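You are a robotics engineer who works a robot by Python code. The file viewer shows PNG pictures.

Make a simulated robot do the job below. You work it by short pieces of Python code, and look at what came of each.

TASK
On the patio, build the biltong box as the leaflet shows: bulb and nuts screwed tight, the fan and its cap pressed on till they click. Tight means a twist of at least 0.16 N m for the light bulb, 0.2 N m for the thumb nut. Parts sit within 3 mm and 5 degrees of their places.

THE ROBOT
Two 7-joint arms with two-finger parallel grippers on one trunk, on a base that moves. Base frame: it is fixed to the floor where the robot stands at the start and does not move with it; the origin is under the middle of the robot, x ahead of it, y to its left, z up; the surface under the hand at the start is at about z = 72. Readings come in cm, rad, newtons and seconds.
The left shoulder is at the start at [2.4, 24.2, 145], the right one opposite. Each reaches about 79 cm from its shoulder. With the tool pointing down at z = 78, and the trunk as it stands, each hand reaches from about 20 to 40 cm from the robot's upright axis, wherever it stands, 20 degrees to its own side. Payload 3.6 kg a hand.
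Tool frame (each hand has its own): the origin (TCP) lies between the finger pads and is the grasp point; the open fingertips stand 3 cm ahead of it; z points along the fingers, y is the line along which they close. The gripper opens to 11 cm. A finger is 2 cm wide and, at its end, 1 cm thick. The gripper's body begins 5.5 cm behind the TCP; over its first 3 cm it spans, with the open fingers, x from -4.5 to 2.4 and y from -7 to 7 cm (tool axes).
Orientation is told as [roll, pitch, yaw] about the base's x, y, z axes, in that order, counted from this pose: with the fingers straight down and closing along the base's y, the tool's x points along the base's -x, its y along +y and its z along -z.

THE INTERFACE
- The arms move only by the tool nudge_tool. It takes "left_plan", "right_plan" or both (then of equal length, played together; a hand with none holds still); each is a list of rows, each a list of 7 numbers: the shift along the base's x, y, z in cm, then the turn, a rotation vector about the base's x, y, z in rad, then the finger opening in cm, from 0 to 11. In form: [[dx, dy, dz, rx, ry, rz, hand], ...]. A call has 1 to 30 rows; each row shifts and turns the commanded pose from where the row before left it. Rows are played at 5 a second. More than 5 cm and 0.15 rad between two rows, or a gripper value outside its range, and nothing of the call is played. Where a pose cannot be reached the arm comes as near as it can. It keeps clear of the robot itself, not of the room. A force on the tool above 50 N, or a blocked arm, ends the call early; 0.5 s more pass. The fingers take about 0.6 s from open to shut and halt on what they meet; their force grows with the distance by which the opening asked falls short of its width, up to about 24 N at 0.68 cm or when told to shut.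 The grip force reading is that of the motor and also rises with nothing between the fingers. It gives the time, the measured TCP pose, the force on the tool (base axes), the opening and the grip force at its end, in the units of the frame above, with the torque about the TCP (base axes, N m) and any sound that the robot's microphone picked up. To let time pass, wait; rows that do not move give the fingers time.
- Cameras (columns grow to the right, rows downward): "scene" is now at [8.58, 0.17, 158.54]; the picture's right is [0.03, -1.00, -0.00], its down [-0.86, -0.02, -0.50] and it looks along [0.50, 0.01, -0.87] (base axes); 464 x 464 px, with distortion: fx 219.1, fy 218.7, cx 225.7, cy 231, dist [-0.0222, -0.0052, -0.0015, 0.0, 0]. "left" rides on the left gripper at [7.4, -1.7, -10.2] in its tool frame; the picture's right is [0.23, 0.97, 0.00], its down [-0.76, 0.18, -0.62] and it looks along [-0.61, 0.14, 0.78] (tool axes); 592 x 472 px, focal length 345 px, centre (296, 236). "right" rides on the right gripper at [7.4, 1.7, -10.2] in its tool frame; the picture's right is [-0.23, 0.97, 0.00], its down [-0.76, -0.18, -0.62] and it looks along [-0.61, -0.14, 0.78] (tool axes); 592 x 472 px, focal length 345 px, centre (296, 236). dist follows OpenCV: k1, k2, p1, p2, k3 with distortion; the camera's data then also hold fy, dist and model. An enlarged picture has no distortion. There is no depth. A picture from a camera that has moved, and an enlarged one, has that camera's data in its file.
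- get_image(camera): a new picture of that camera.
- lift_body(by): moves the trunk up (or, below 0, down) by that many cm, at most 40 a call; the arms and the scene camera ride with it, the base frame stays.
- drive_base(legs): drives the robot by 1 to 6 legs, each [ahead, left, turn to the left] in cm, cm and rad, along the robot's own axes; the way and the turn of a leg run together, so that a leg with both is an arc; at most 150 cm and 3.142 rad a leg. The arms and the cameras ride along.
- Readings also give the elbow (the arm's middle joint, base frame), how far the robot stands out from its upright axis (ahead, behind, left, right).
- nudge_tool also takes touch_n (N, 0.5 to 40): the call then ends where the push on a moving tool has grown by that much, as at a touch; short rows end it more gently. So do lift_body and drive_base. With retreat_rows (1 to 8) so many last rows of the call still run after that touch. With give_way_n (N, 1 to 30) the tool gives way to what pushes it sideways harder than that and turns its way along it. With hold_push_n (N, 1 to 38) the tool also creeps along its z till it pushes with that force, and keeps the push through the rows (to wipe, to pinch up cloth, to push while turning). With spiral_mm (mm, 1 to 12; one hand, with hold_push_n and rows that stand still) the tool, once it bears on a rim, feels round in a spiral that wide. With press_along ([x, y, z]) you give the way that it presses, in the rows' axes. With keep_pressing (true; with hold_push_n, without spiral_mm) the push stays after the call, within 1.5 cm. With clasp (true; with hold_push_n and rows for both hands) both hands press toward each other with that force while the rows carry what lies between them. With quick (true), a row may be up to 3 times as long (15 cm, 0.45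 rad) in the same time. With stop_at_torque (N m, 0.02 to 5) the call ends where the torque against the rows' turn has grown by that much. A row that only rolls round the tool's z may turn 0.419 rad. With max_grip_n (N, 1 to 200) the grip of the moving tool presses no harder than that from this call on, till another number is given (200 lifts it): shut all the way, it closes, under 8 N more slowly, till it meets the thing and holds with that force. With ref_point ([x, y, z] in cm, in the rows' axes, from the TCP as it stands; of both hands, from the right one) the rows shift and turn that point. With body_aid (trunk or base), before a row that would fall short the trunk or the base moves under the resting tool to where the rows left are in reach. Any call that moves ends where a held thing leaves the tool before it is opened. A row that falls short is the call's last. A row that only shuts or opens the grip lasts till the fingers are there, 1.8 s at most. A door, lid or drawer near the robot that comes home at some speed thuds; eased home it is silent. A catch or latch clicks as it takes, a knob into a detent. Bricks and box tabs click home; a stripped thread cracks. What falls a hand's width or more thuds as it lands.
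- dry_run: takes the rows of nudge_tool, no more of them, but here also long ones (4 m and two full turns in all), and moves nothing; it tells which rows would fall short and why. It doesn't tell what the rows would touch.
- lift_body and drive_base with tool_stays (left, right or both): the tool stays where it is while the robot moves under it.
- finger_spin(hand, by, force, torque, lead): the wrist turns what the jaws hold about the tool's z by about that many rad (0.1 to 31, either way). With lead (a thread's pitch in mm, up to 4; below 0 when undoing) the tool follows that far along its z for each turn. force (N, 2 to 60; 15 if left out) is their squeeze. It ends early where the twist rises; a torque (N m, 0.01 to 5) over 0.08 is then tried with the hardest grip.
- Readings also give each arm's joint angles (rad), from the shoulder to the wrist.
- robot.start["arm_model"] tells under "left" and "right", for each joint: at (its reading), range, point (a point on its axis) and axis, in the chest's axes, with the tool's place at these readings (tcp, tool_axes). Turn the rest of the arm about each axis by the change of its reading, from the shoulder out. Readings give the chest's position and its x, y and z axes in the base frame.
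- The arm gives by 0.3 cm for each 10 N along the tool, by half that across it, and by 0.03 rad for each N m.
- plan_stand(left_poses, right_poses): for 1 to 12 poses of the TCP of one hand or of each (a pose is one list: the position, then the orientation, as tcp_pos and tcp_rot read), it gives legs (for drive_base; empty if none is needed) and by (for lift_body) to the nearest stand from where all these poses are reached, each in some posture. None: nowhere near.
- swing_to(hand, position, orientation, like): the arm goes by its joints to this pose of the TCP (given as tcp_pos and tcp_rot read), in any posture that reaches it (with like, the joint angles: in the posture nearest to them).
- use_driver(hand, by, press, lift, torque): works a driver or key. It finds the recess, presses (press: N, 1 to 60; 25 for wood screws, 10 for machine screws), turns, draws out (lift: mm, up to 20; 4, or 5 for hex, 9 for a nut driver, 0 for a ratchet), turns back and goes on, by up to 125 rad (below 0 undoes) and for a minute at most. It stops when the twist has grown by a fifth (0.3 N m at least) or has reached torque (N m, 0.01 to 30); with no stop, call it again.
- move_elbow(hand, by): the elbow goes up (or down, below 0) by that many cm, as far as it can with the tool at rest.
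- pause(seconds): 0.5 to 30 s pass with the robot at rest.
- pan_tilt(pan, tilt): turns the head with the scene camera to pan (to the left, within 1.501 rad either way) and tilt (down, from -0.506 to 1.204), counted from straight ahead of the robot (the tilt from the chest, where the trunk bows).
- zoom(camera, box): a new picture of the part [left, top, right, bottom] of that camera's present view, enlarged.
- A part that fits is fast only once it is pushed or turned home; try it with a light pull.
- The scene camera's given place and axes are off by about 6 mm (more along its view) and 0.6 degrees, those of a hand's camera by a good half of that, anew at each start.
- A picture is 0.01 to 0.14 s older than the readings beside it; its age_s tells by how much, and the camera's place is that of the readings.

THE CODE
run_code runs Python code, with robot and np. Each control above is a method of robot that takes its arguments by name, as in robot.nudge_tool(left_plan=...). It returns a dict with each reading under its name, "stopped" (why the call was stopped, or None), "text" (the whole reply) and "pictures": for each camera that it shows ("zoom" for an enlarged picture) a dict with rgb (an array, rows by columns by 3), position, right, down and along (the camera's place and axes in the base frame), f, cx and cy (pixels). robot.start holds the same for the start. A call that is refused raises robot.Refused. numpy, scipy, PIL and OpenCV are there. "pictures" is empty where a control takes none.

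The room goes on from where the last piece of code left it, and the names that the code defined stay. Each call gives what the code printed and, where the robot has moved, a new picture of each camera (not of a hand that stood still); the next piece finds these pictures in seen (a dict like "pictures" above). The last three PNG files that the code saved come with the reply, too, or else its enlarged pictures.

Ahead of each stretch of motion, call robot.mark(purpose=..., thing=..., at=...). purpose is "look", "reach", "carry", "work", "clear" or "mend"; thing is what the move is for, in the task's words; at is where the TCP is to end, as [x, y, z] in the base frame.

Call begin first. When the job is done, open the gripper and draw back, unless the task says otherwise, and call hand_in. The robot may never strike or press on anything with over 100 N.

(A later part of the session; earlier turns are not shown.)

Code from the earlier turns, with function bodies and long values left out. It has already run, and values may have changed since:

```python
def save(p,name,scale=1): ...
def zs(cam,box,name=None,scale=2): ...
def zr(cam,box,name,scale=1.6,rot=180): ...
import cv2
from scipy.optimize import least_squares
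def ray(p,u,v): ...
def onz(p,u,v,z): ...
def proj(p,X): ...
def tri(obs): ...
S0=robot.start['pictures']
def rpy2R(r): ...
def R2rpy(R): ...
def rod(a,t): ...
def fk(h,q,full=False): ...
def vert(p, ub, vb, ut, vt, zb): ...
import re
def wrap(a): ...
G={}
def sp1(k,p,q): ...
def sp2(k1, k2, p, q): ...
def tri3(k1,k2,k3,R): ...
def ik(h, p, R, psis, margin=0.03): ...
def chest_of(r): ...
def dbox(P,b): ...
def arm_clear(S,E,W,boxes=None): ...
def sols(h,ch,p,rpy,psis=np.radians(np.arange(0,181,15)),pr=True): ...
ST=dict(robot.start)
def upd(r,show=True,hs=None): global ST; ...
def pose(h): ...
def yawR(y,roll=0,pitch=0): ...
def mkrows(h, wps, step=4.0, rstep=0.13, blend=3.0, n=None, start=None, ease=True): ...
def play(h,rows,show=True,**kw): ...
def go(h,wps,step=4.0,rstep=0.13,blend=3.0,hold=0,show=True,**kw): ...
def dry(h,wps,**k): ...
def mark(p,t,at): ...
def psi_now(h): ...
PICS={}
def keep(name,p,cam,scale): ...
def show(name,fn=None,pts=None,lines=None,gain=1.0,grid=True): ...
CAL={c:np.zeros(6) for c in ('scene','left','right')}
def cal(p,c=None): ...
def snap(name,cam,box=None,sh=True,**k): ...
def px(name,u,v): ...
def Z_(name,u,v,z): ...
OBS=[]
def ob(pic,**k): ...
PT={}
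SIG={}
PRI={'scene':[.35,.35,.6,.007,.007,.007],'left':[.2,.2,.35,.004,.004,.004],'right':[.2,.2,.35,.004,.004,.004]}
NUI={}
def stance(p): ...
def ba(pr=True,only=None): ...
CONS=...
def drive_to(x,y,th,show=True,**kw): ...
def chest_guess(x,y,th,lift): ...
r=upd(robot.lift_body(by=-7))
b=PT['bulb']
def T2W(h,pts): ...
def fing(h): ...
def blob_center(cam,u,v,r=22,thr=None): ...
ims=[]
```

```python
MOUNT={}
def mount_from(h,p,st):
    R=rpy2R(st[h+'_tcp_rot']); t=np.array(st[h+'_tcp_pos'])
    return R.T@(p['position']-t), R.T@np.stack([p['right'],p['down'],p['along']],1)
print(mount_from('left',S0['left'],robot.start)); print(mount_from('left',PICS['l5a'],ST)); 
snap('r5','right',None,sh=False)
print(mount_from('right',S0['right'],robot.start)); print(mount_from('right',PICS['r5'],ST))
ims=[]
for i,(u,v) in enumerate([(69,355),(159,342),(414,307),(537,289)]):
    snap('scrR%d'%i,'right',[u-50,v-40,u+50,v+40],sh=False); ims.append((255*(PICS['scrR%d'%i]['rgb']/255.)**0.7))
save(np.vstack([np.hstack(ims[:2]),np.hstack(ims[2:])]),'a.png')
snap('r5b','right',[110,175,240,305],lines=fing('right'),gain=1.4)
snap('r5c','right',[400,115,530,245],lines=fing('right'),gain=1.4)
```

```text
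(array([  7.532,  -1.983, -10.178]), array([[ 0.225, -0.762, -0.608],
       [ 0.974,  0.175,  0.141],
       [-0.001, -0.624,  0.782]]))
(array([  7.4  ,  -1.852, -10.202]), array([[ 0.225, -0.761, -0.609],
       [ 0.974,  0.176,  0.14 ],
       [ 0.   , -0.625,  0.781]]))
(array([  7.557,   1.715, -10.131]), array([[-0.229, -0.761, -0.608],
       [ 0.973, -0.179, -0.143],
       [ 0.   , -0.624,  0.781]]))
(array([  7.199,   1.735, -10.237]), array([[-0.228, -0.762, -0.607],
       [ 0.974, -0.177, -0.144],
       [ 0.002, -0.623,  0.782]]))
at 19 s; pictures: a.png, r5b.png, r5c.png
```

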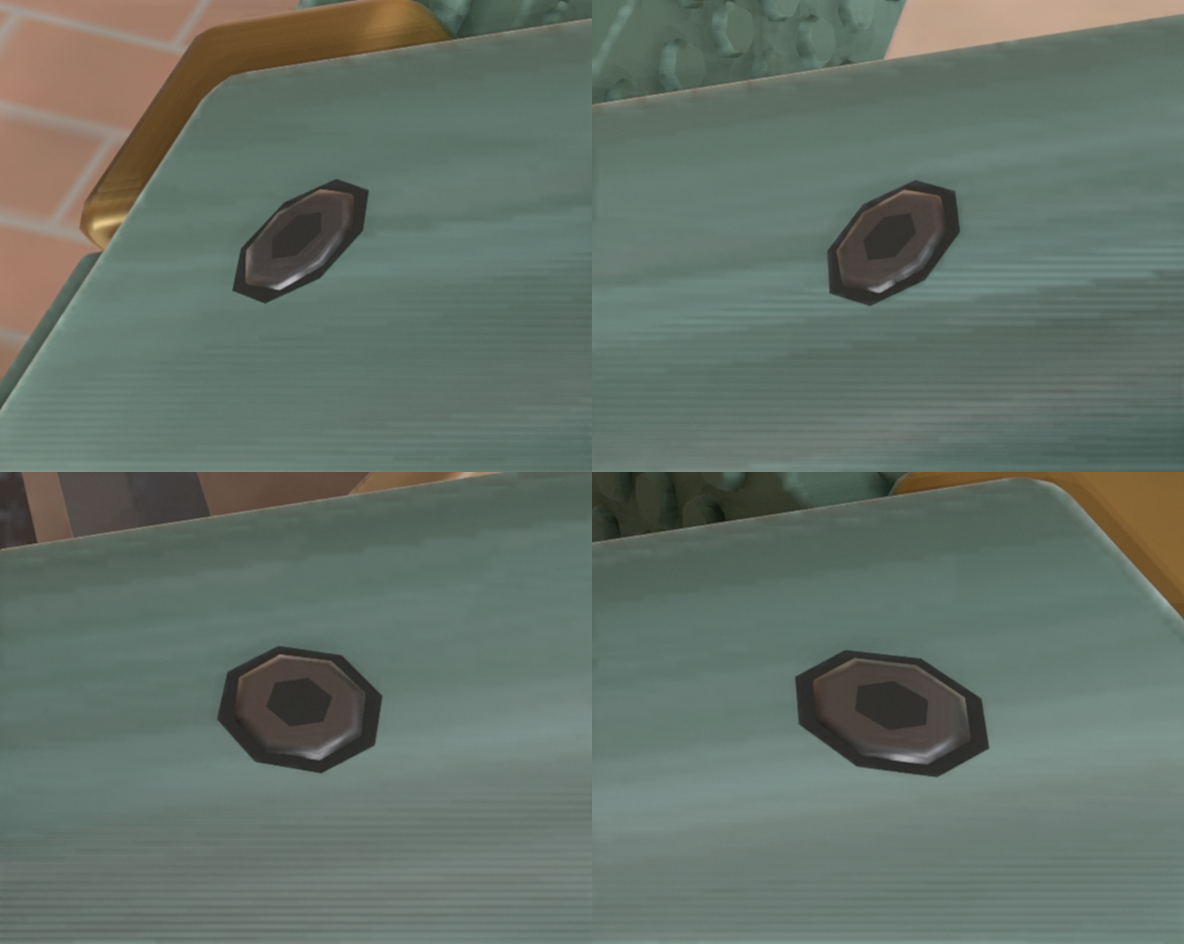

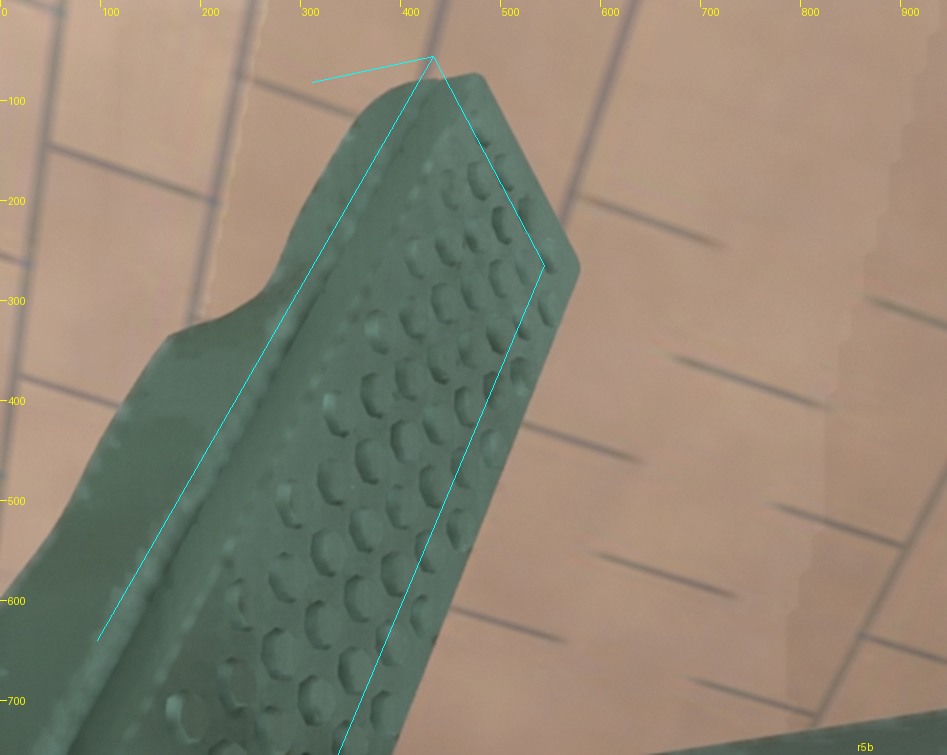

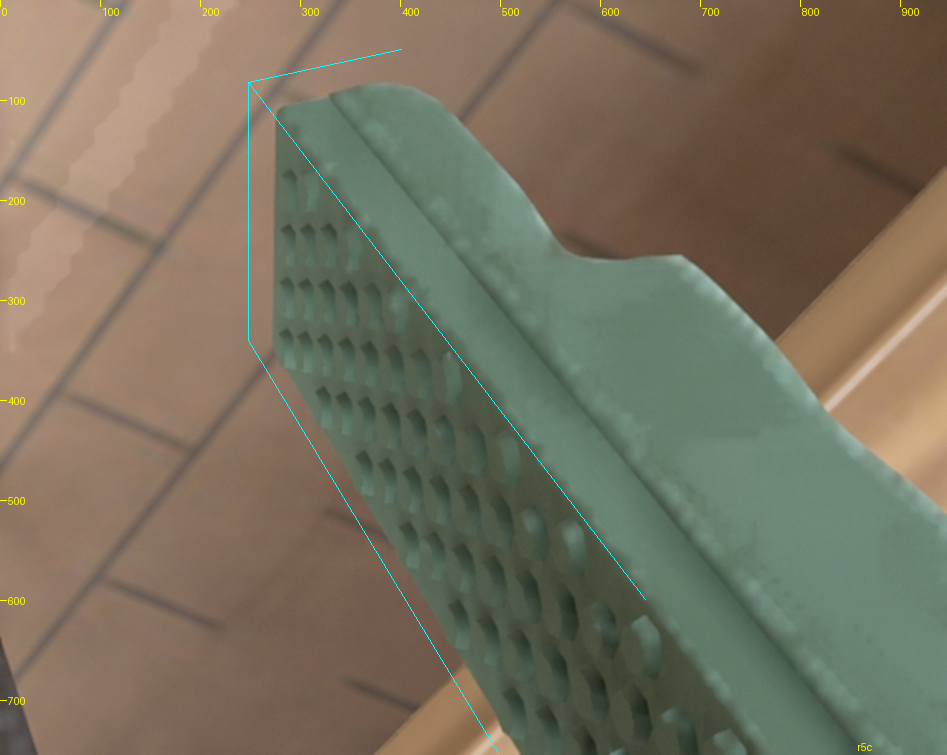

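```python
def nominal(h,az=np.radians(13.1),el=np.radians(38.65)):
    s=-1 if h=='left' else 1
    al=np.array([-np.sin(el)*np.cos(az),-s*np.sin(el)*np.sin(az),np.cos(el)]); ri=np.array([-s*np.sin(az),np.cos(az),0])
    return np.array([7.6*np.cos(az),s*7.6*np.sin(az),-10.2]),np.stack([ri,np.cross(al,ri),al],1)
MOUNT={h:nominal(h) for h in ('left','right')}
def cam2tcp(h,p):
    B=np.stack([p['right'],p['down'],p['along']],1); U,_,Vt=np.linalg.svd(B); R=(U@Vt)@MOUNT[h][1].T
    return np.array(p['position'])-R@MOUNT[h][0],R
def intool(p):
    q=dict(p); m,M=MOUNT[p['cam']]; q['position']=m; q['right'],q['down'],q['along']=M.T; return q
LOG=[]; CP={}
def refresh():
    for h in ('left','right'):
        p=robot.get_image(camera=h)['pictures'][h]; CP[h]=cam2tcp(h,p)
        LOG.append((h,ST['clock'],CP[h],np.array(ST[h+'_tcp_pos']),rpy2R(ST[h+'_tcp_rot'])))
def pose(h): return CP[h][0].copy(),CP[h][1].copy()
def upd(r,show=True,hs=None):
    global ST
    ST={**ST,**{k:v for k,v in r.items() if k!='pictures'}}
    refresh()
    if show:
        if r.get('stopped'): print('STOPPED:',r['stopped'])
        extra=[l for l in r['text'].split('\n') if not re.match(r'(left_|right_|clock|trunk travel|robot x|stands out|chest |head pan)',l)]
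        if extra: print(' | '.join(extra))
        for h in (hs or ['left','right']):
            if h+'_tcp_pos' in r:
                print(h,np.round(CP[h][0],2),'rot',np.round(R2rpy(CP[h][1]),4),'(read',r[h+'_tcp_pos'],') F',r[h+'_wrist_force'],'T',r[h+'_ft_torque'],'gap',r[h+'_finger_gap'],'gf',r[h+'_grasp_force'],'\n   q',r[h+'_joint angles'],'elbow',r[h+'_elbow'],'psi',[round(float(psi_now(h)[0])),psi_now(h)[1]])
        print('   t',r.get('clock'),'base',r.get('robot x, y, heading'),'chest',r.get('chest position'))
    return r
refresh()
for n in ('l0','l1a','l2a','l3a','l4a','l5a'):
    p,R=cam2tcp('left',PICS[n]); print(n,p,R2rpy(R))
TOBS=[]
def tob(pic,kind,sx,sy,u,v,sg,gap=None): TOBS.append((pic,kind,sx,sy,u,v,sg,gap))
for i,(uv,k,s) in enumerate(zip([(274,239),(299.5,239),(298.5,239),(349.5,239)],['s2','s1','s1','s2'],[-1,-1,1,1])): tob('scrL%d'%i,k,1,s,uv[0]*1.6+.3,uv[1]*1.6+.3,2)
for i,(uv,k,s) in enumerate(zip([(301,240),(301.5,242),(300,237),(300.5,240.5)],['s2','s1','s1','s2'],[-1,-1,1,1])): tob('scrR%d'%i,k,1,s,uv[0]*1.6+.3,uv[1]*1.6+.3,2)
tob('l5b','f',1,-1,566,78,5,7.0); tob('l5c','f',1,1,371,59,5,7.0); tob('l5c','f',-1,1,293,226,5,7.0)
tob('r5b','f',1,-1,481,71,5,11.0); tob('r5b','f',-1,-1,583,266,5,11.0); tob('r5c','f',1,1,276,107,5,11.0); tob('r5c','f',-1,1,273,354,6,11.0)
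TP=np.array([2.4,-6.3,2.0,3.7,1.0,0.0,3.0]); TP0=TP.copy(); TPS=np.array([.1,1,2,2,.08,.08,.1])
def tres(xc,tp):
    r=[]
    for pic,kind,sx,sy,u,v,sg,gap in TOBS:
        p=PICS[pic]; X=[tp[0],sy*tp[2 if kind=='s1' else 3],tp[1]] if kind!='f' else [sx*tp[4],sy*(gap/2+tp[5]),tp[6]]
        pc=cal(intool(p),xc[p['cam']]); r.append((((proj(pc,X)[0]+.5)*p['scale']-.5)-[u,v])/sg)
    return np.r_[np.concatenate(r),(tp-TP0)/TPS]
NS=np.array([.02,.02,.02,.0006,.0006,.0006])
def ba(pr=True,only=None):
    global TP
    cnt={}
    for o in OBS: cnt.setdefault(o[1],set()).add(stance(PICS[o[0]]))
    names=[n for n in cnt if len(cnt[n])>1]
    obs=[o for o in OBS if o[1] in names]
    sts=sorted({stance(PICS[o[0]]) for o in obs}); cams=['scene','left','right']
    x0=[CAL[c] for c in cams]+[TP]+[NUI.get(s,np.zeros(6)) for s in sts]
    for n in names:
        x0.append(PT[n] if n in PT else tri([px(o[0],o[2],o[3]) for o in obs if o[1]==n])[0])
    x0=np.concatenate(x0); j0=25; k0=j0+6*len(sts); ni={n:i for i,n in enumerate(names)}
    bypic={}
    for o in obs: bypic.setdefault(o[0],[]).append(o)
    pre=[({k:v for k,v in PICS[pn].items() if k!='rgb'},cams.index(PICS[pn]['cam']),sts.index(stance(PICS[pn])),[ni[o[1]] for o in os_],np.array([[o[2],o[3]] for o in os_]),np.array([[o[4]] for o in os_])) for pn,os_ in bypic.items()]
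    def res(x):
        P=x[k0:].reshape(-1,3); r=[]
        for p,ci,si,idx,uv0,sg in pre:
            pc=cal(p,x[6*ci:6*ci+6]+x[j0+6*si:j0+6+6*si])
            r.append((((proj(pc,P[idx])+0.5)*p['scale']-0.5-uv0)/sg).ravel())
        r.append(tres({c:x[6*i:6*i+6] for i,c in enumerate(cams)},x[18:25]))
        r.append(x[:18]/np.concatenate([PRI[c] for c in cams])); r.append((x[j0:k0].reshape(-1,6)/NS).ravel())
        D={n:P[i] for n,i in ni.items()}
        for c in CONS:
            try: r.append(np.atleast_1d(c(D)))
            except KeyError: pass
        return np.concatenate(r)
    s=least_squares(res,x0,loss='soft_l1',f_scale=2.5,x_scale='jac',max_nfev=25)
    x=s.x; C=np.linalg.pinv(s.jac.T@s.jac); sd=np.sqrt(np.diag(C)); TP=x[18:25].copy()
    for i,c in enumerate(cams): CAL[c]=x[6*i:6*i+6].copy()
    for i,st in enumerate(sts): NUI[st]=x[j0+6*i:j0+6+6*i].copy()
    for n,i in ni.items(): PT[n]=x[k0+3*i:k0+3*i+3].copy(); SIG[n]=sd[k0+3*i:k0+3*i+3]
    if pr:
        r=res(x); j=0
        for pn,os_ in bypic.items():
            for o in os_:
                if np.hypot(r[j],r[j+1])>2.5: print('  outlier',pn,o[1],np.round(r[j:j+2]*o[4],1))
                j+=2
        print('rms',np.sqrt(np.mean(r[:j]**2)).round(2),'n',j//2,'tool rms',np.sqrt(np.mean(r[j:j+2*len(TOBS)]**2)).round(2),'nuis rms',np.sqrt(np.mean((x[j0:k0].reshape(-1,6)/NS)**2)).round(2),'TP',TP)
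        for i,c in enumerate(cams): print(c,np.round(CAL[c]*[1,1,1,1000,1000,1000],2),'+-',np.round(sd[6*i:6*i+6]*[1,1,1,1000,1000,1000],2))
        for n in names:
            if only is None or re.match(only,n): print(n,np.round(PT[n],2),np.round(SIG[n],2))
ob('l5a',bulb=(462,467,5))
ba(only='bulb|t[FB]|bF|gFL|wood'); print(tres(CAL,TP))
```

```text
l0 [ 38.882  13.014 102.501] [-0.     0.001 -0.001]
l1a [ 29.929  35.682 113.803] [ 0.    -0.002 -0.603]
l2a [ 56.185  20.436 113.776] [ 0.001 -0.003 -1.326]
l3a [ 56.278  20.491 113.644] [ 0.002 -0.002 -1.327]
l4a [ 85.625  17.018 103.961] [-0.005  0.004 -1.572]
l5a [86.785 16.015 87.992] [-0.003  0.003 -1.573]
rms 0.56 n 103 tool rms 0.33 nuis rms 0.24 TP [ 2.313 -6.354  2.511  4.577  0.978  0.059  3.014]
scene [ 0.03 -0.09 -0.01 10.48  6.97 -1.42] +- [0.1  0.11 0.13 1.33 1.39 1.34]
left [ 0.03 -0.39  0.23  9.12 -2.53 -1.55] +- [0.02 0.06 0.1  1.28 0.93 0.58]
right [-0.21  0.02 -0.25 -5.13 -2.47 -2.24] +- [0.02 0.06 0.1  2.8  1.54 0.77]
tFL [ 42.15  45.86 100.89] [0.06 0.05 0.1 ]
tBR [ 59.82  18.38 100.96] [0.05 0.05 0.12]
tFR [ 41.13  19.13 100.9 ] [0.04 0.03 0.1 ]
bFR [39.49 17.66 72.59] [0.06 0.05 0.17]
bFL [40.64 47.42 72.59] [0.07 0.07 0.17]
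gFL [44.39 38.79 75.32] [0.07 0.06 0.15]
bulb [86.92 15.96 77.55] [0.05 0.06 0.15]
woodNT [64.47  6.71 97.35] [0.08 0.06 0.14]
woodFT [89.51  6.93 97.06] [0.08 0.09 0.14]
woodNB [64.57  6.7  73.61] [0.13 0.07 0.23]
[ 0.05   0.286  0.15  -0.041 -0.421 -0.101  0.393 -0.041  0.016  0.108 -0.227 -0.008  0.258 -0.293 -0.221  0.078  0.458 -0.028 -0.595 -0.745 -0.079 -0.429
 -0.012  0.209  0.18   0.839  0.439  0.298  0.292 -0.25  -0.869 -0.054  0.256  0.439 -0.281  0.735  0.137]
at 19 s; pictures: none, as the robot has not moved
```

```python
b=PT['bulb']
go('left',[([b[0],b[1],b[2]+0.9],-1.57,6.4)],step=3)
r=play('left',[[0,0,0,0,0,0,0]],max_grip_n=16)
snap('l6','left',[150,100,450,340])
```

```text
left joints allow a turn about the tool's z of: [2.443, -3.316]
left [86.98 15.86 78.25] rot [-0.001 -0.006 -1.565] (read [87.14, 15.95, 78.26] ) F [0.5, 0.4, 0.2] T [0.0, -0.04, -0.02] gap 6.44 gf 0.1 
   q [0.777, 1.005, -0.616, 0.869, 1.651, -1.607, -0.445] elbow [63.0, 30.51, 104.8] psi [68, (2.4, 'wall')]
   t 20.1 base [10.94, 18.97, -0.966] chest [14.16, 14.39, 118.4]
left joints allow a turn about the tool's z of: [2.443, -3.316]
left [87.05 15.84 78.35] rot [-0.002 -0.004 -1.565] (read [87.15, 15.86, 78.22] ) F [0.1, 0.1, -0.7] T [0.01, 0.0, 0.0] gap 4.35 gf 14.4 
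   q [0.778, 1.005, -0.618, 0.869, 1.651, -1.611, -0.44] elbow [63.28, 30.54, 104.84] psi [68, (2.4, 'wall')]
   t 21.5 base [10.94, 18.97, -0.966] chest [14.17, 14.4, 118.4]
at 22 s; pictures: scene, left, l6.png
```

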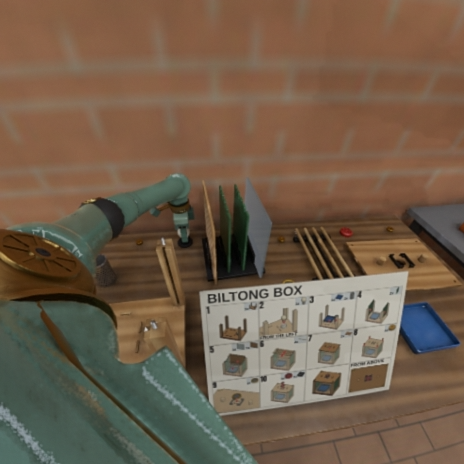

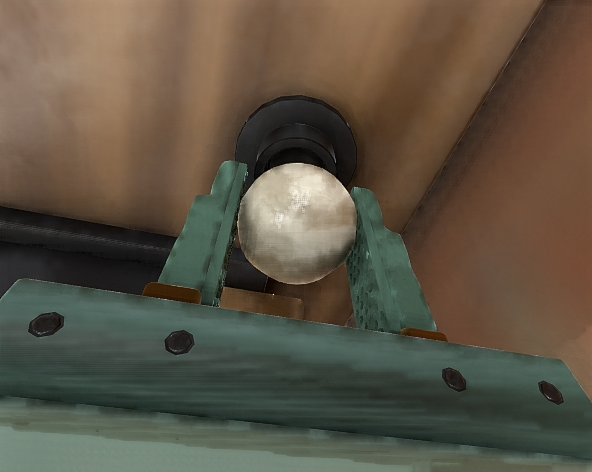

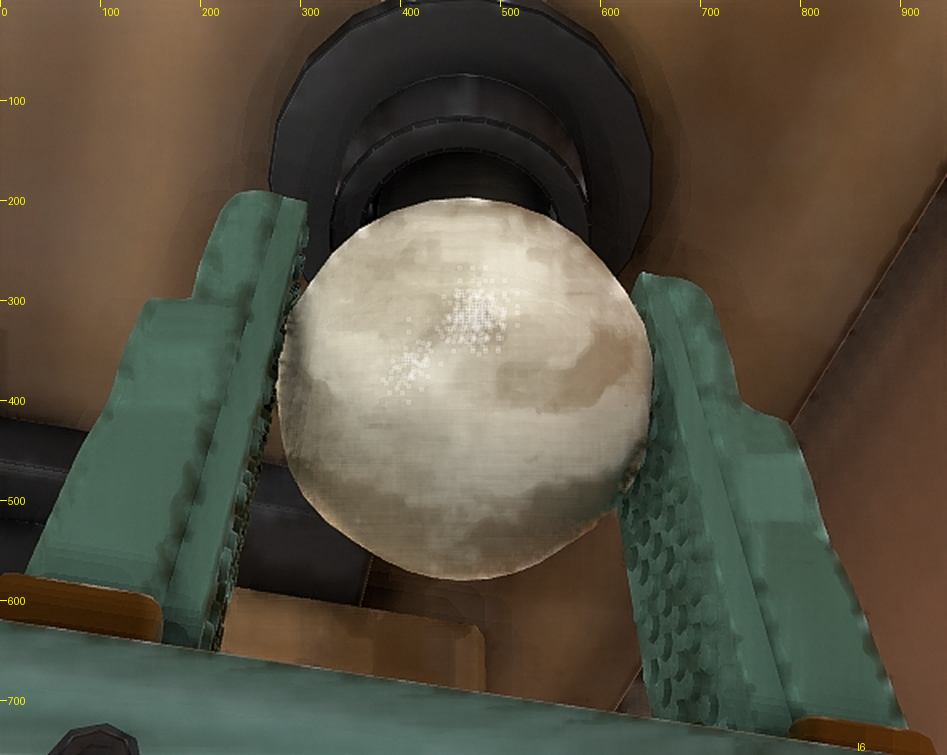

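```python
p,R=pose('left'); BULB_T=R.T@(PT['bulb']-p); print('bulb in tool',BULB_T)
mark('carry','light bulb',[51.3,24.5,80])
go('left',[([87.0,15.9,84],None,0),([85,17,100],None,0),([72,22,112],None,0)],step=3.5)
for l in LOG:
    if l[0]=='right': print(l[1],l[2][0],R2rpy(l[2][1])*1000,l[3],R2rpy(l[4])*1000)
```

```text
bulb in tool [ 0.126 -0.123  0.802]
left joints allow a turn about the tool's z of: [3.665, -3.491]
left [ 71.91  22.13 111.98] rot [ 0.001 -0.003 -1.568] (read [72.1, 22.27, 112.09] ) F [-0.1, -0.2, 0.1] T [-0.04, -0.01, 0.03] gap 4.35 gf 14.4 
   q [0.956, 1.881, -0.545, 1.916, 2.634, -2.178, 0.342] elbow [57.8, 47.07, 124.88] psi [83, (11.4, 'FR')]
   t 24.7 base [10.94, 18.97, -0.966] chest [14.25, 14.32, 117.86]
18.6 [-12.248 -32.237 103.655] [  -0.785    4.973 -968.093] [-12.34 -32.08 103.63] [   1.    3. -967.]
20.1 [-12.25  -32.246 103.643] [  -0.827    5.189 -968.089] [-12.34 -32.08 103.62] [   1.    3. -967.]
21.5 [-12.241 -32.246 103.643] [  -0.934    5.24  -968.035] [-12.33 -32.08 103.62] [   1.    3. -967.]
24.7 [-12.252 -32.254 103.631] [  -1.001    5.473 -967.995] [-12.37 -32.12 103.61] [   1.    3. -967.]
at 25 s; pictures: scene, left
```

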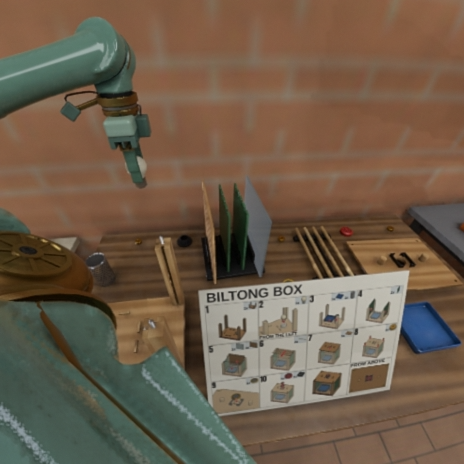

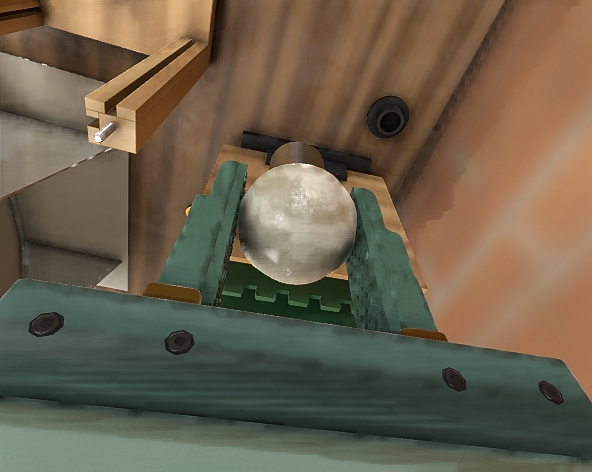

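```python
snap('l7','left',[220,120,380,300],gain=1.2)
print([Z_('l1a',592,331,z) for z in (76,77,78)],[Z_('l1a',594,293,z) for z in (74.2,75)])
def chest_guess(x,y,th,lift):
    b=np.interp(-lift,[0,20.2,26.85,40,50,56],[0.0125,0.0976,0.151,0.25,0.34,0.41]); xs=np.interp(-lift,[0,20.2,26.85,40,50,56],[0.6,3.6,5.55,9.5,13,15.5])
    Rz=rod(np.array([0,0,1.]),th)
    return np.array([x,y,145.26+lift])+Rz@np.array([xs,0,0]),Rz@rod(np.array([0,1.,0]),b)
def evalstand(h,st,p,R,psis=(30,45,60,75,90,105),boxes=None):
    c,Rc=chest_guess(*st); S=c+Rc@G[h]['S']; o=[]; R=yawR(R) if np.isscalar(R) else R; p=np.array(p,float); W=p-19*R[:,2]
    for ps in psis:
        s=sols(h,(c,Rc),p,R,psis=np.radians([ps]),pr=False)
        o.append((ps,arm_clear(S,s[0][2],W,boxes),[tuple(float(v) for v in np.round(x[1][4:],1)) for x in s]) if s else (ps,None))
    print(st,'S',np.round(S),'d',round(np.linalg.norm(S-W),1)); 
    for x in o: print('    ',x)
for st in [(3,0,0,-22),(3,8,-0.1,-22),(3,0,0,-15),(5,5,-0.3,-20)]:
    evalstand('left',st,[51.3,24.5,80],-1.6)
```

```text
[array([52.017, 23.942, 76.   ]), array([51.401, 24.249, 77.   ]), array([50.784, 24.557, 78.   ])] [array([51.354, 24.241, 74.2  ]), array([50.889, 24.473, 75.   ])]
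(3, 0, 0, -22) S [  9.  24. 123.] d 48.6
     (30, (1.4, 'FR'), [(1.2, -2.2, -0.5)])
     (45, (2.3, 'BR'), [(1.3, -2.0, -0.4)])
     (60, (2.3, 'BR'), [(1.4, -1.8, -0.4)])
     (75, (2.3, 'BR'), [(1.5, -1.6, -0.4), (-2.6, 1.6, 1.8)])
     (90, (2.3, 'BR'), [(1.6, -1.4, -0.4), (-2.4, 1.4, 2.0)])
     (105, (2.3, 'BR'), [(1.7, -1.2, -0.4), (-2.1, 1.2, 2.1)])
(3, 8, -0.1, -22) S [ 11.  31. 123.] d 47.0
     (30, (2.3, 'BR'), [(1.2, -2.2, -0.3), (2.8, 2.2, 1.3)])
     (45, (2.3, 'BR'), [(1.3, -2.0, -0.2)])
     (60, (1.3, 'FL'), [(1.4, -1.9, -0.2)])
     (75, (-0.1, 'FL'), [(1.5, -1.7, -0.1), (-2.6, 1.7, 2.0)])
     (90, (1.5, 'FL'), [(1.6, -1.4, -0.1), (-2.4, 1.4, 2.2)])
     (105, (2.3, 'BR'), [(1.6, -1.2, -0.1), (-2.2, 1.2, 2.3)])
(3, 0, 0, -15) S [  8.  24. 130.] d 53.5
     (30, (0.9, 'FR'), [(1.0, -1.8, -0.8)])
     (45, (1.7, 'FR'), [(1.1, -1.7, -0.7)])
     (60, (2.3, 'BR'), [(1.3, -1.6, -0.6), (-2.8, 1.6, 1.6)])
     (75, (2.3, 'BR'), [(1.4, -1.4, -0.6), (-2.5, 1.4, 1.8)])
     (90, (2.3, 'BR'), [(1.5, -1.3, -0.6), (-2.3, 1.3, 1.9)])
     (105, (2.3, 'BR'), [(1.7, -1.1, -0.6), (-2.1, 1.1, 2.0)])
(5, 5, -0.3, -20) S [ 17.  26. 125.] d 42.7
     (30, (2.3, 'BR'), [(1.2, -2.2, -0.3), (2.8, 2.2, 1.3)])
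     (45, (2.3, 'BR'), [(1.3, -2.0, -0.3)])
     (60, (1.4, 'FL'), [(1.3, -1.8, -0.2)])
     (75, (0.2, 'FL'), [(1.4, -1.6, -0.1), (-2.7, 1.6, 2.0)])
     (90, (2.3, 'FL'), [(1.4, -1.4, -0.1), (-2.5, 1.4, 2.2)])
     (105, (2.3, 'BR'), [(1.5, -1.2, -0.1), (-2.3, 1.2, 2.4)])
at 25 s; pictures: l7.png
```

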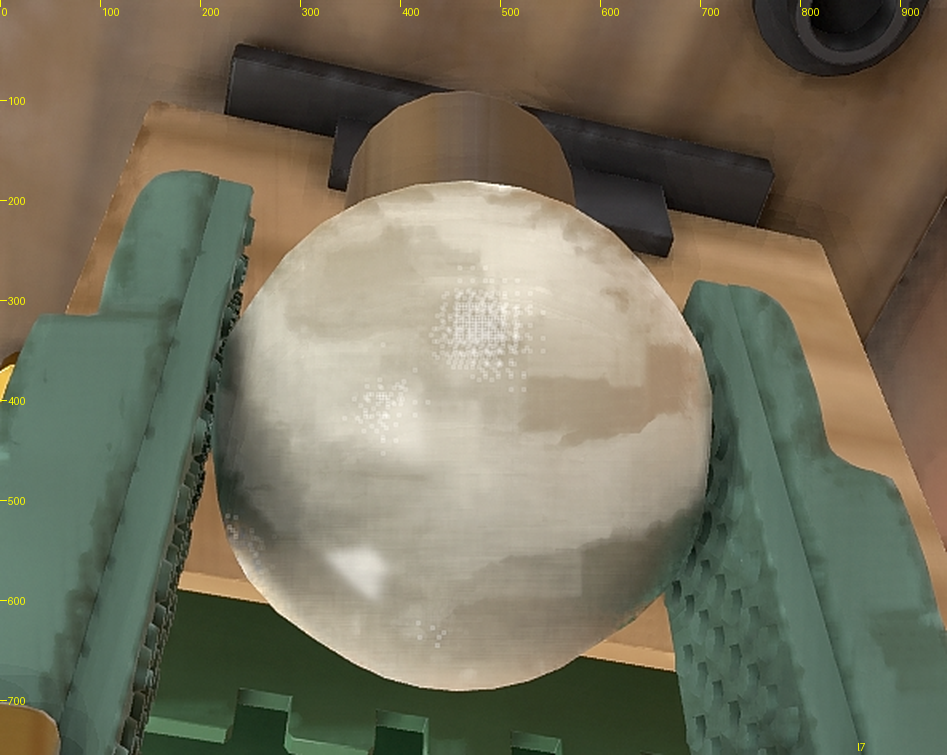

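```python
def circ(c,r,n=40,R=np.eye(3)):
    t=np.linspace(0,2*np.pi,n+1); return np.array(c)+np.stack([r*np.cos(t),r*np.sin(t),0*t],1)@R.T
def pxt(name,u,v):
    s=PICS[name]['scale']; return cal(intool(PICS[name])),(u+0.5)/s-0.5,(v+0.5)/s-0.5
def fit_sphere(name,uvs,R):
    ds=np.array([ray(*pxt(name,*uv))[1] for uv in uvs]); o=ray(*pxt(name,*uvs[0]))[0]
    s=least_squares(lambda c:np.linalg.norm(np.cross(c-o,ds),axis=1)-R,[0,0,0.8]); return s.x,s.fun
print(fit_sphere('l7',[(465,181),(712,420),(462,691),(213,420),(290,250),(640,615)],2.22))
def fit_circle(pxf,name,uvs,z=None,r=None,x0=None):
    # circle in a plane z=const; give z or r
    rs=[ray(*pxf(name,*uv)) for uv in uvs]
    def f(x):
        zz=z if z is not None else x[2]; rr=r if r is not None else x[2]
        return [np.linalg.norm((o+d*(zz-o[2])/d[2])[:2]-x[:2])-rr for o,d in rs]
    if x0 is None:
        zz=z; P=np.array([o+d*(zz-o[2])/d[2] for o,d in rs]); x0=[*P.mean(0)[:2],np.linalg.norm(P[0]-P.mean(0))]
    s=least_squares(f,x0); return s.x,np.abs(s.fun).max()
for z in (5.0,5.4,5.8): print(z,fit_circle(pxt,'l7',[(352,178),(385,119),(460,91),(535,118),(571,175)],z=z,x0=[0,0,1.3]))
print('socket hole',fit_circle(px,'l1a',[(556,331),(592,302),(628,331),(592,361)],z=77.05),'outer',fit_circle(px,'l1a',[(540,331),(592,288),(644,331),(592,375)],z=77.05))
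```

```text
(array([0.141, 0.007, 0.664]), array([ 0.018, -0.019,  0.021, -0.025,  0.006, -0.002]))
5.0 (array([ 0.298, -0.038,  1.24 ]), np.float64(0.009366208691309552))
5.4 (array([0.102, 0.007, 1.274]), np.float64(0.009619757351641889))
5.8 (array([-0.095,  0.053,  1.307]), np.float64(0.009873306486370748))
socket hole (array([51.415, 24.247,  1.472]), np.float64(0.005953534011381212)) outer (array([51.441, 24.237,  2.149]), np.float64(0.014475204536713804))
at 25 s; pictures: none, as the robot has not moved
```

```python
for f in (0,0.33,0.66,1):
    st=(10.94+(3-10.94)*f,18.97*(1-f),-0.966*(1-f),-27.4)
    evalstand('left',st,[64,24,109],-1.3,psis=(60,75,90,105))
```

```text
(10.94, 18.97, -0.966, -27.4) S [ 35.  26. 117.] d 30.8
     (60, (7.0, 'BL'), [(-2.6, 2.8, 2.0), (-2.6, 2.8, 2.0)])
     (75, (11.4, 'FR'), [(2.7, -2.3, 0.9), (-2.1, 2.3, 2.4)])
     (90, (11.4, 'FR'), [(2.6, -1.9, 0.6), (-1.8, 1.9, 2.5)])
     (105, (11.4, 'FR'), [(2.5, -1.6, 0.3), (-1.6, 1.6, 2.5)])
(8.319799999999999, 12.709899999999998, -0.6472199999999999, -27.4) S [ 29.  27. 117.] d 36.7
     (60, None)
     (75, (11.4, 'FL'), [(2.6, -2.4, 0.8), (-2.3, 2.4, 2.2), (2.6, -2.4, 0.8), (-2.3, 2.4, 2.2)])
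     (90, (14.1, 'FR'), [(2.5, -2.0, 0.5), (-1.9, 2.0, 2.3)])
     (105, (14.1, 'FR'), [(2.5, -1.7, 0.3), (-1.7, 1.7, 2.4)])
(5.699599999999999, 6.449799999999999, -0.32843999999999995, -27.4) S [ 21.  27. 117.] d 44.6
     (60, None)
     (75, (11.2, 'FL'), [(2.5, -2.4, 0.6), (-2.4, 2.4, 1.9)])
     (90, (15.1, 'FL'), [(2.5, -2.1, 0.4), (-2.1, 2.1, 2.1), (2.5, -2.1, 0.4), (-2.1, 2.1, 2.1)])
     (105, (18.5, 'FL'), [(2.5, -1.8, 0.2), (-1.8, 1.8, 2.2), (2.5, -1.8, 0.2), (-1.8, 1.8, 2.2)])
(3.0, 0.0, -0.0, -27.4) S [ 11.  24. 117.] d 54.4
     (60, (11.4, 'FL'), [(2.4, -2.7, 0.4)])
     (75, (13.6, 'FL'), [(2.4, -2.4, 0.2), (-2.6, 2.4, 1.5)])
     (90, (16.6, 'FL'), [(2.4, -2.2, 0.0), (-2.2, 2.2, 1.7)])
     (105, (19.9, 'FL'), [(2.5, -2.0, -0.1), (-1.9, 2.0, 1.8)])
at 25 s; pictures: none, as the robot has not moved
```

```python
mark('carry','light bulb',[51.4,24.25,81])
go('left',[([63,24.3,110],-1.3,0)])
r=drive_to(3,0,0,tool_stays='left')
```

```text
left joints allow a turn about the tool's z of: [4.014, -2.967]
left [ 62.84  24.4  110.17] rot [ 0.     0.004 -1.295] (read [62.92, 24.34, 110.05] ) F [-0.6, -0.1, -0.7] T [-0.02, 0.01, 0.01] gap 4.35 gf 13.5 
   q [1.107, 2.128, -0.745, 2.297, 2.599, -1.902, 0.581] elbow [51.44, 50.8, 128.29] psi [91, (11.5, 'FR')]
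   t 26.0 base [10.94, 18.97, -0.966] chest [14.28, 14.39, 118.0]
cut short: leg 1
left [ 62.98  24.17 110.19] rot [-0.     0.003 -1.295] (read [63.03, 24.21, 110.1] ) F [0.3, 0.4, -0.7] T [-0.02, -0.02, -0.01] gap 4.35 gf 14.2 
   q [0.803, 1.789, -0.375, 2.124, 2.606, -2.129, 0.698] elbow [51.37, 50.5, 123.88] psi [84, (13.7, 'FR')]
right [ -5.83 -38.2  103.66] rot [ 0.002  0.004 -0.793] (read [-5.88, -38.01, 103.71] ) F [-0.6, 0.3, 0.0] T [-0.01, 0.0, 0.0] gap 11.02 gf 0.0 
   q [-0.941, 1.267, 1.375, 2.201, 2.508, -2.377, 1.241] elbow [-29.5, -23.79, 114.36] psi [69, (38.2, 'leaf2')]
   t 28.2 base [8.34, 15.78, -0.789] chest [12.15, 12.08, 118.16]
at 28 s; pictures: scene, right, left
```

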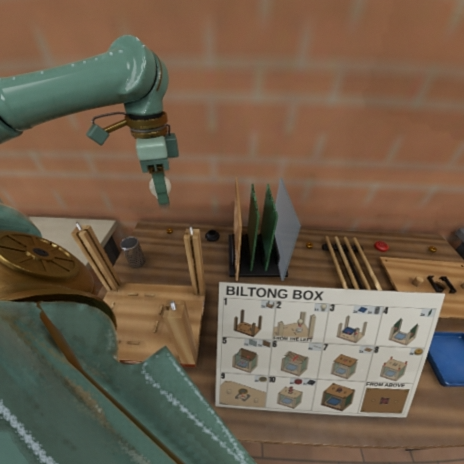

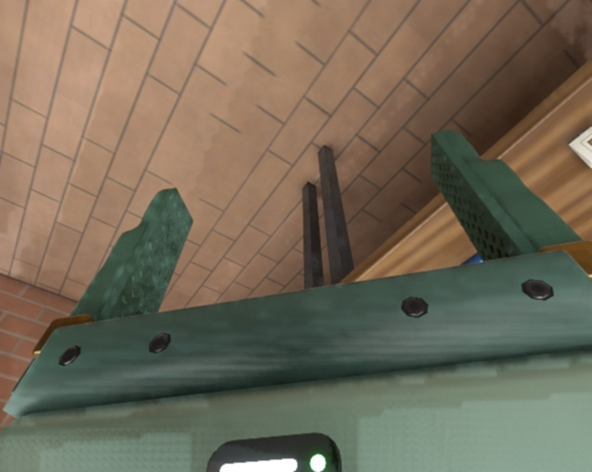

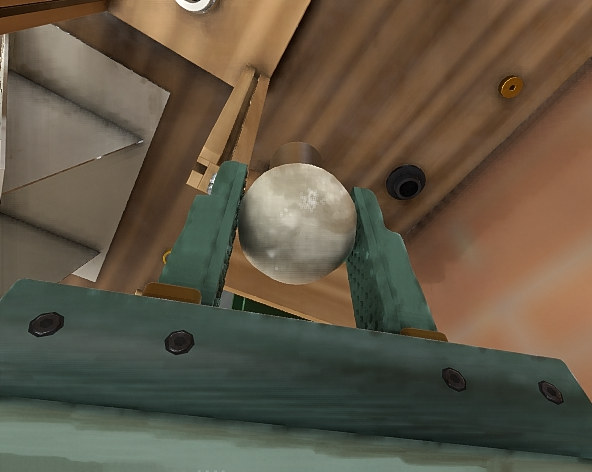

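```python
print(r['text']); print(r['stopped'])
snap('l8a','left',[470,50,560,125]); snap('l8b','left',[140,0,300,215])
```

```text
clock: 28.2
left_tcp_pos: [63.03, 24.21, 110.1]
left_tcp_rot: [0.0, 0.001, -1.295]
left_wrist_force: [0.3, 0.4, -0.7]
left_ft_torque: [-0.02, -0.02, -0.01]
left_finger_gap: 4.35
left_grasp_force: 14.2
left_joint angles: [0.803, 1.789, -0.375, 2.124, 2.606, -2.129, 0.698]
left_elbow: [51.37, 50.5, 123.88]
right_tcp_pos: [-5.88, -38.01, 103.71]
right_tcp_rot: [-0.001, 0.002, -0.792]
right_wrist_force: [-0.6, 0.3, 0.0]
right_ft_torque: [-0.01, 0.0, 0.0]
right_finger_gap: 11.02
right_grasp_force: 0.0
right_joint angles: [-0.941, 1.267, 1.375, 2.201, 2.508, -2.377, 1.241]
right_elbow: [-29.5, -23.79, 114.36]
trunk travel left (down, up): [-29.3, 47.0]
robot x, y, heading: [8.34, 15.78, -0.789]
stands out: [38.4, 31.1, 61.9, 61.0]
chest position: [12.15, 12.08, 118.16]
chest axes: [[0.6945, -0.703, -0.1535], [0.7114, 0.7028, 0.0002], [0.1078, -0.1093, 0.9882]]
head pan, tilt: [0.801, 0.75]
cut short: leg 1
None
at 28 s; pictures: l8a.png, l8b.png
```

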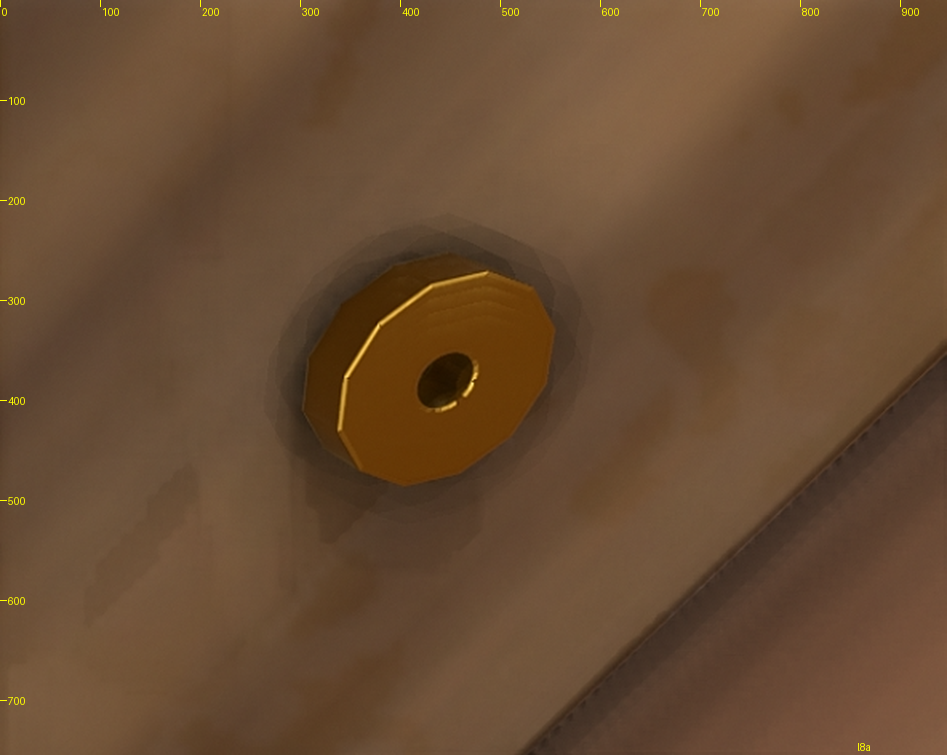

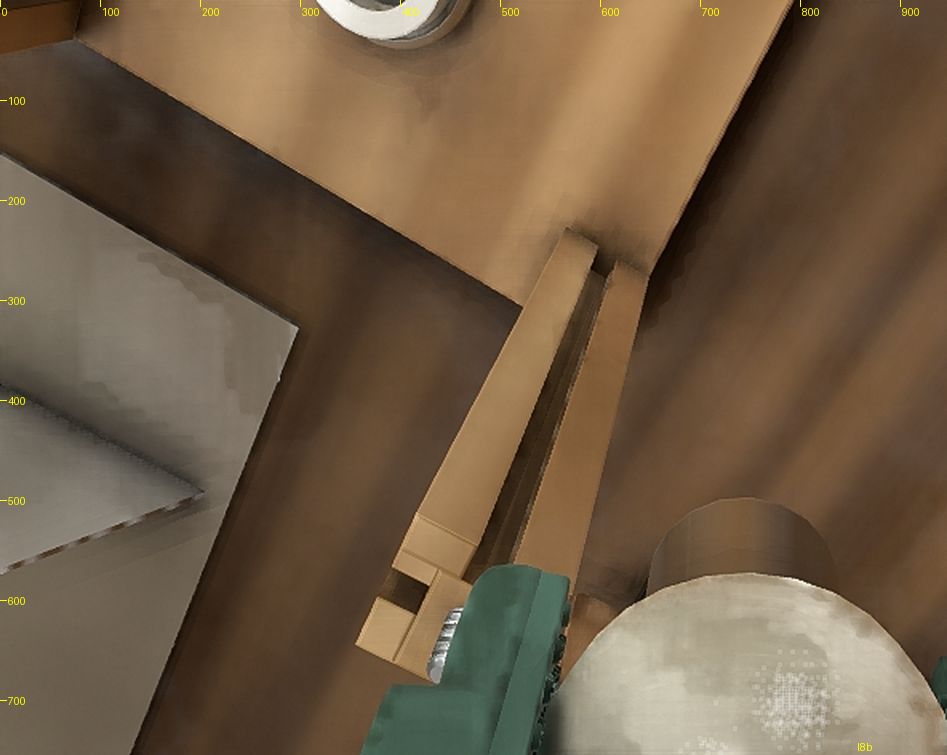

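```python
ob('l8a',nutA=(447,381,3))
mark('carry','light bulb',[51.4,24.25,81])
r=drive_to(1,1.5,-0.22)
evalstand('left',(1,1.5,-0.22,-24),[51.4,24.25,80],-1.0)
dry('left',[([51.4,25,108],-0.9,0),([51.4,24.5,96],-0.9,0),([51.4,24.25,80],-0.9,0)])
```

```text
left [ 42.78  38.29 110.08] rot [-0.001  0.002 -0.725] (read [42.7, 38.34, 110.05] ) F [-0.1, -0.1, -0.5] T [-0.01, 0.01, 0.02] gap 4.35 gf 14.5 
   q [0.805, 1.789, -0.375, 2.124, 2.606, -2.129, 0.698] elbow [19.0, 54.29, 123.82] psi [83, (21.8, 'FL')]
right [ 18.54 -51.21 103.64] rot [ 0.001  0.005 -0.223] (read [18.38, -51.17, 103.6] ) F [0.0, 0.1, -0.6] T [0.01, 0.0, 0.0] gap 11.02 gf 0.1 
   q [-0.941, 1.267, 1.375, 2.201, 2.508, -2.377, 1.241] elbow [-9.25, -51.76, 114.12] psi [69, (30.5, 'leaf1')]
   t 30.7 base [1.03, 2.07, -0.22] chest [6.44, 0.89, 118.06]
(1, 1.5, -0.22, -24) S [ 13.  24. 121.] d 44.4
     (30, (1.6, 'FR'), [(1.3, -2.3, 0.3), (2.8, 2.3, 1.7)])
     (45, (2.1, 'BR'), [(1.4, -2.1, 0.3)])
     (60, (2.1, 'BR'), [(1.5, -1.9, 0.3)])
     (75, (2.0, 'FL'), [(1.5, -1.7, 0.4), (-2.6, 1.7, 2.5)])
     (90, (2.1, 'BR'), [(1.6, -1.5, 0.4), (-2.4, 1.5, 2.7)])
     (105, (2.1, 'BR'), [(1.6, -1.2, 0.4), (-2.2, 1.2, 2.8)])
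13 rows: every row is in reach
at 31 s; pictures: scene, right, left
```

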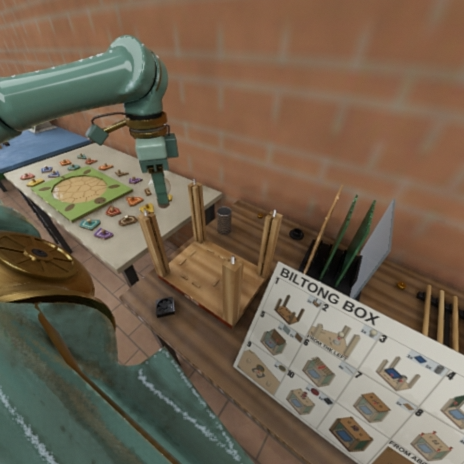

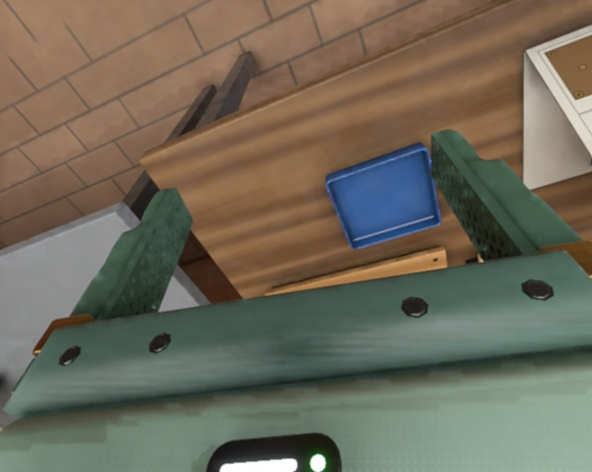

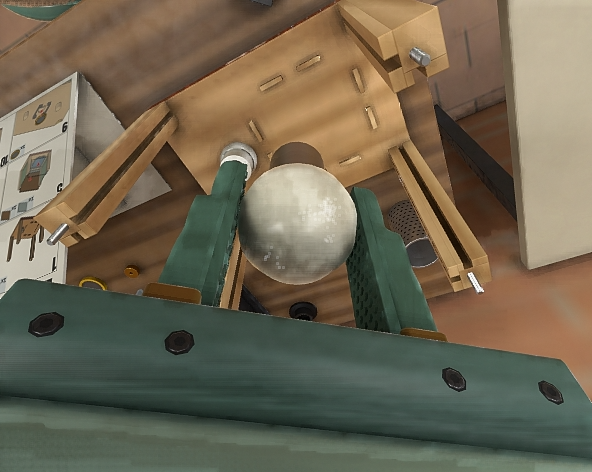

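```python
snap('l9FL','left',[360,0,470,100])
snap('l9BL','left',[415,225,515,310])
snap('l9FR','left',[15,175,125,270])
```

```text
at 31 s; pictures: l9FL.png, l9BL.png, l9FR.png
```

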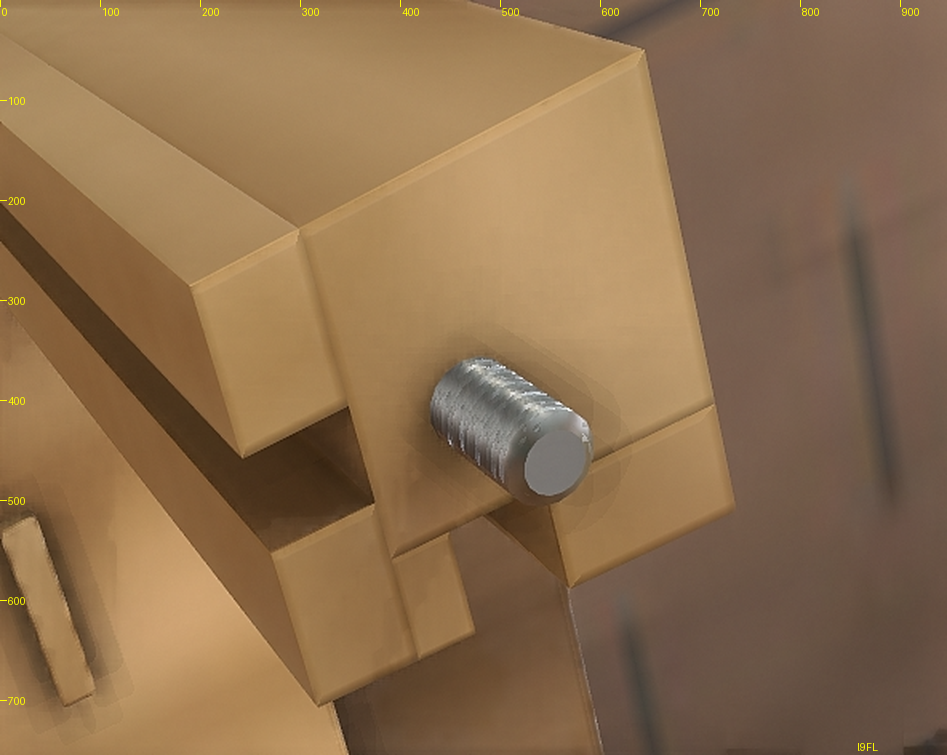

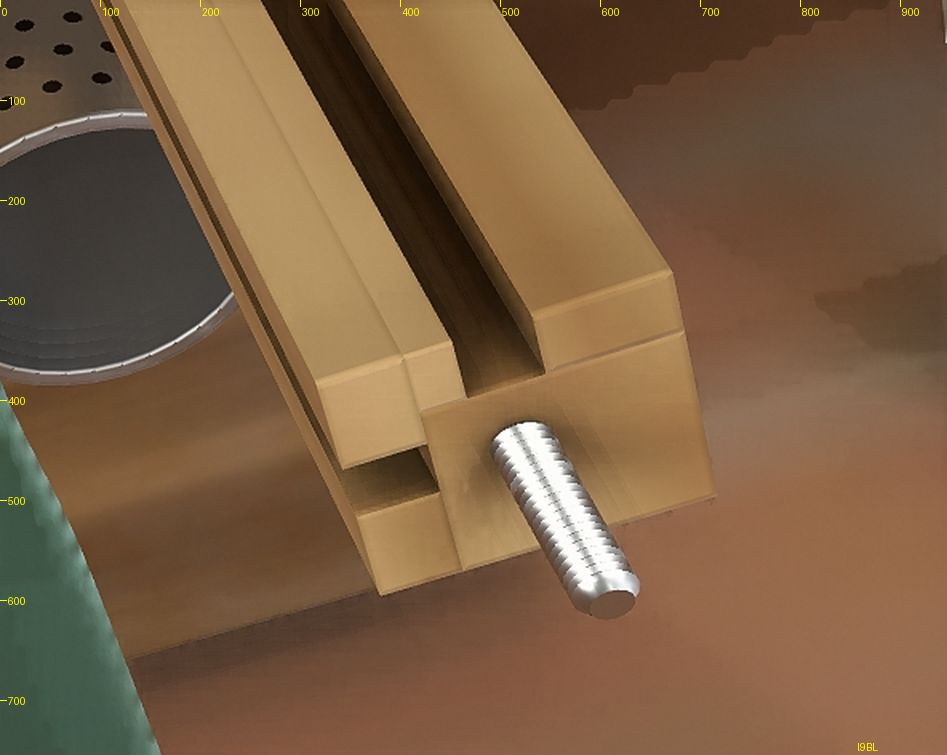

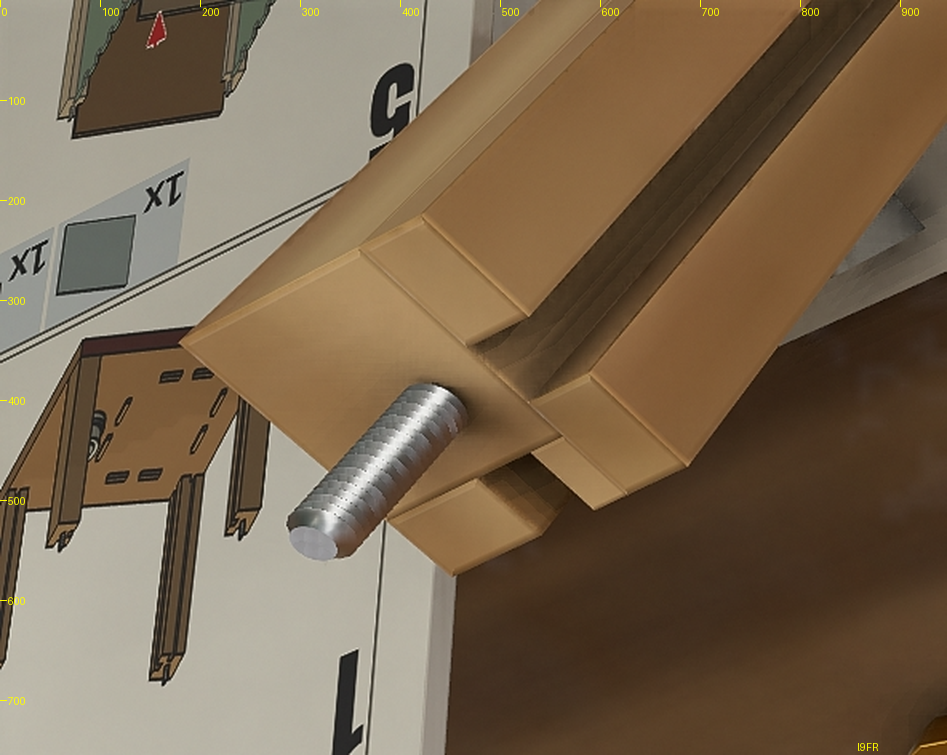

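```python
snap('l9b','left',[140,0,460,280])
snap('s9','scene',[130,170,300,340])
snap('r9','right',[305,125,465,265])
```

```text
at 31 s; pictures: l9b.png, s9.png, r9.png
```

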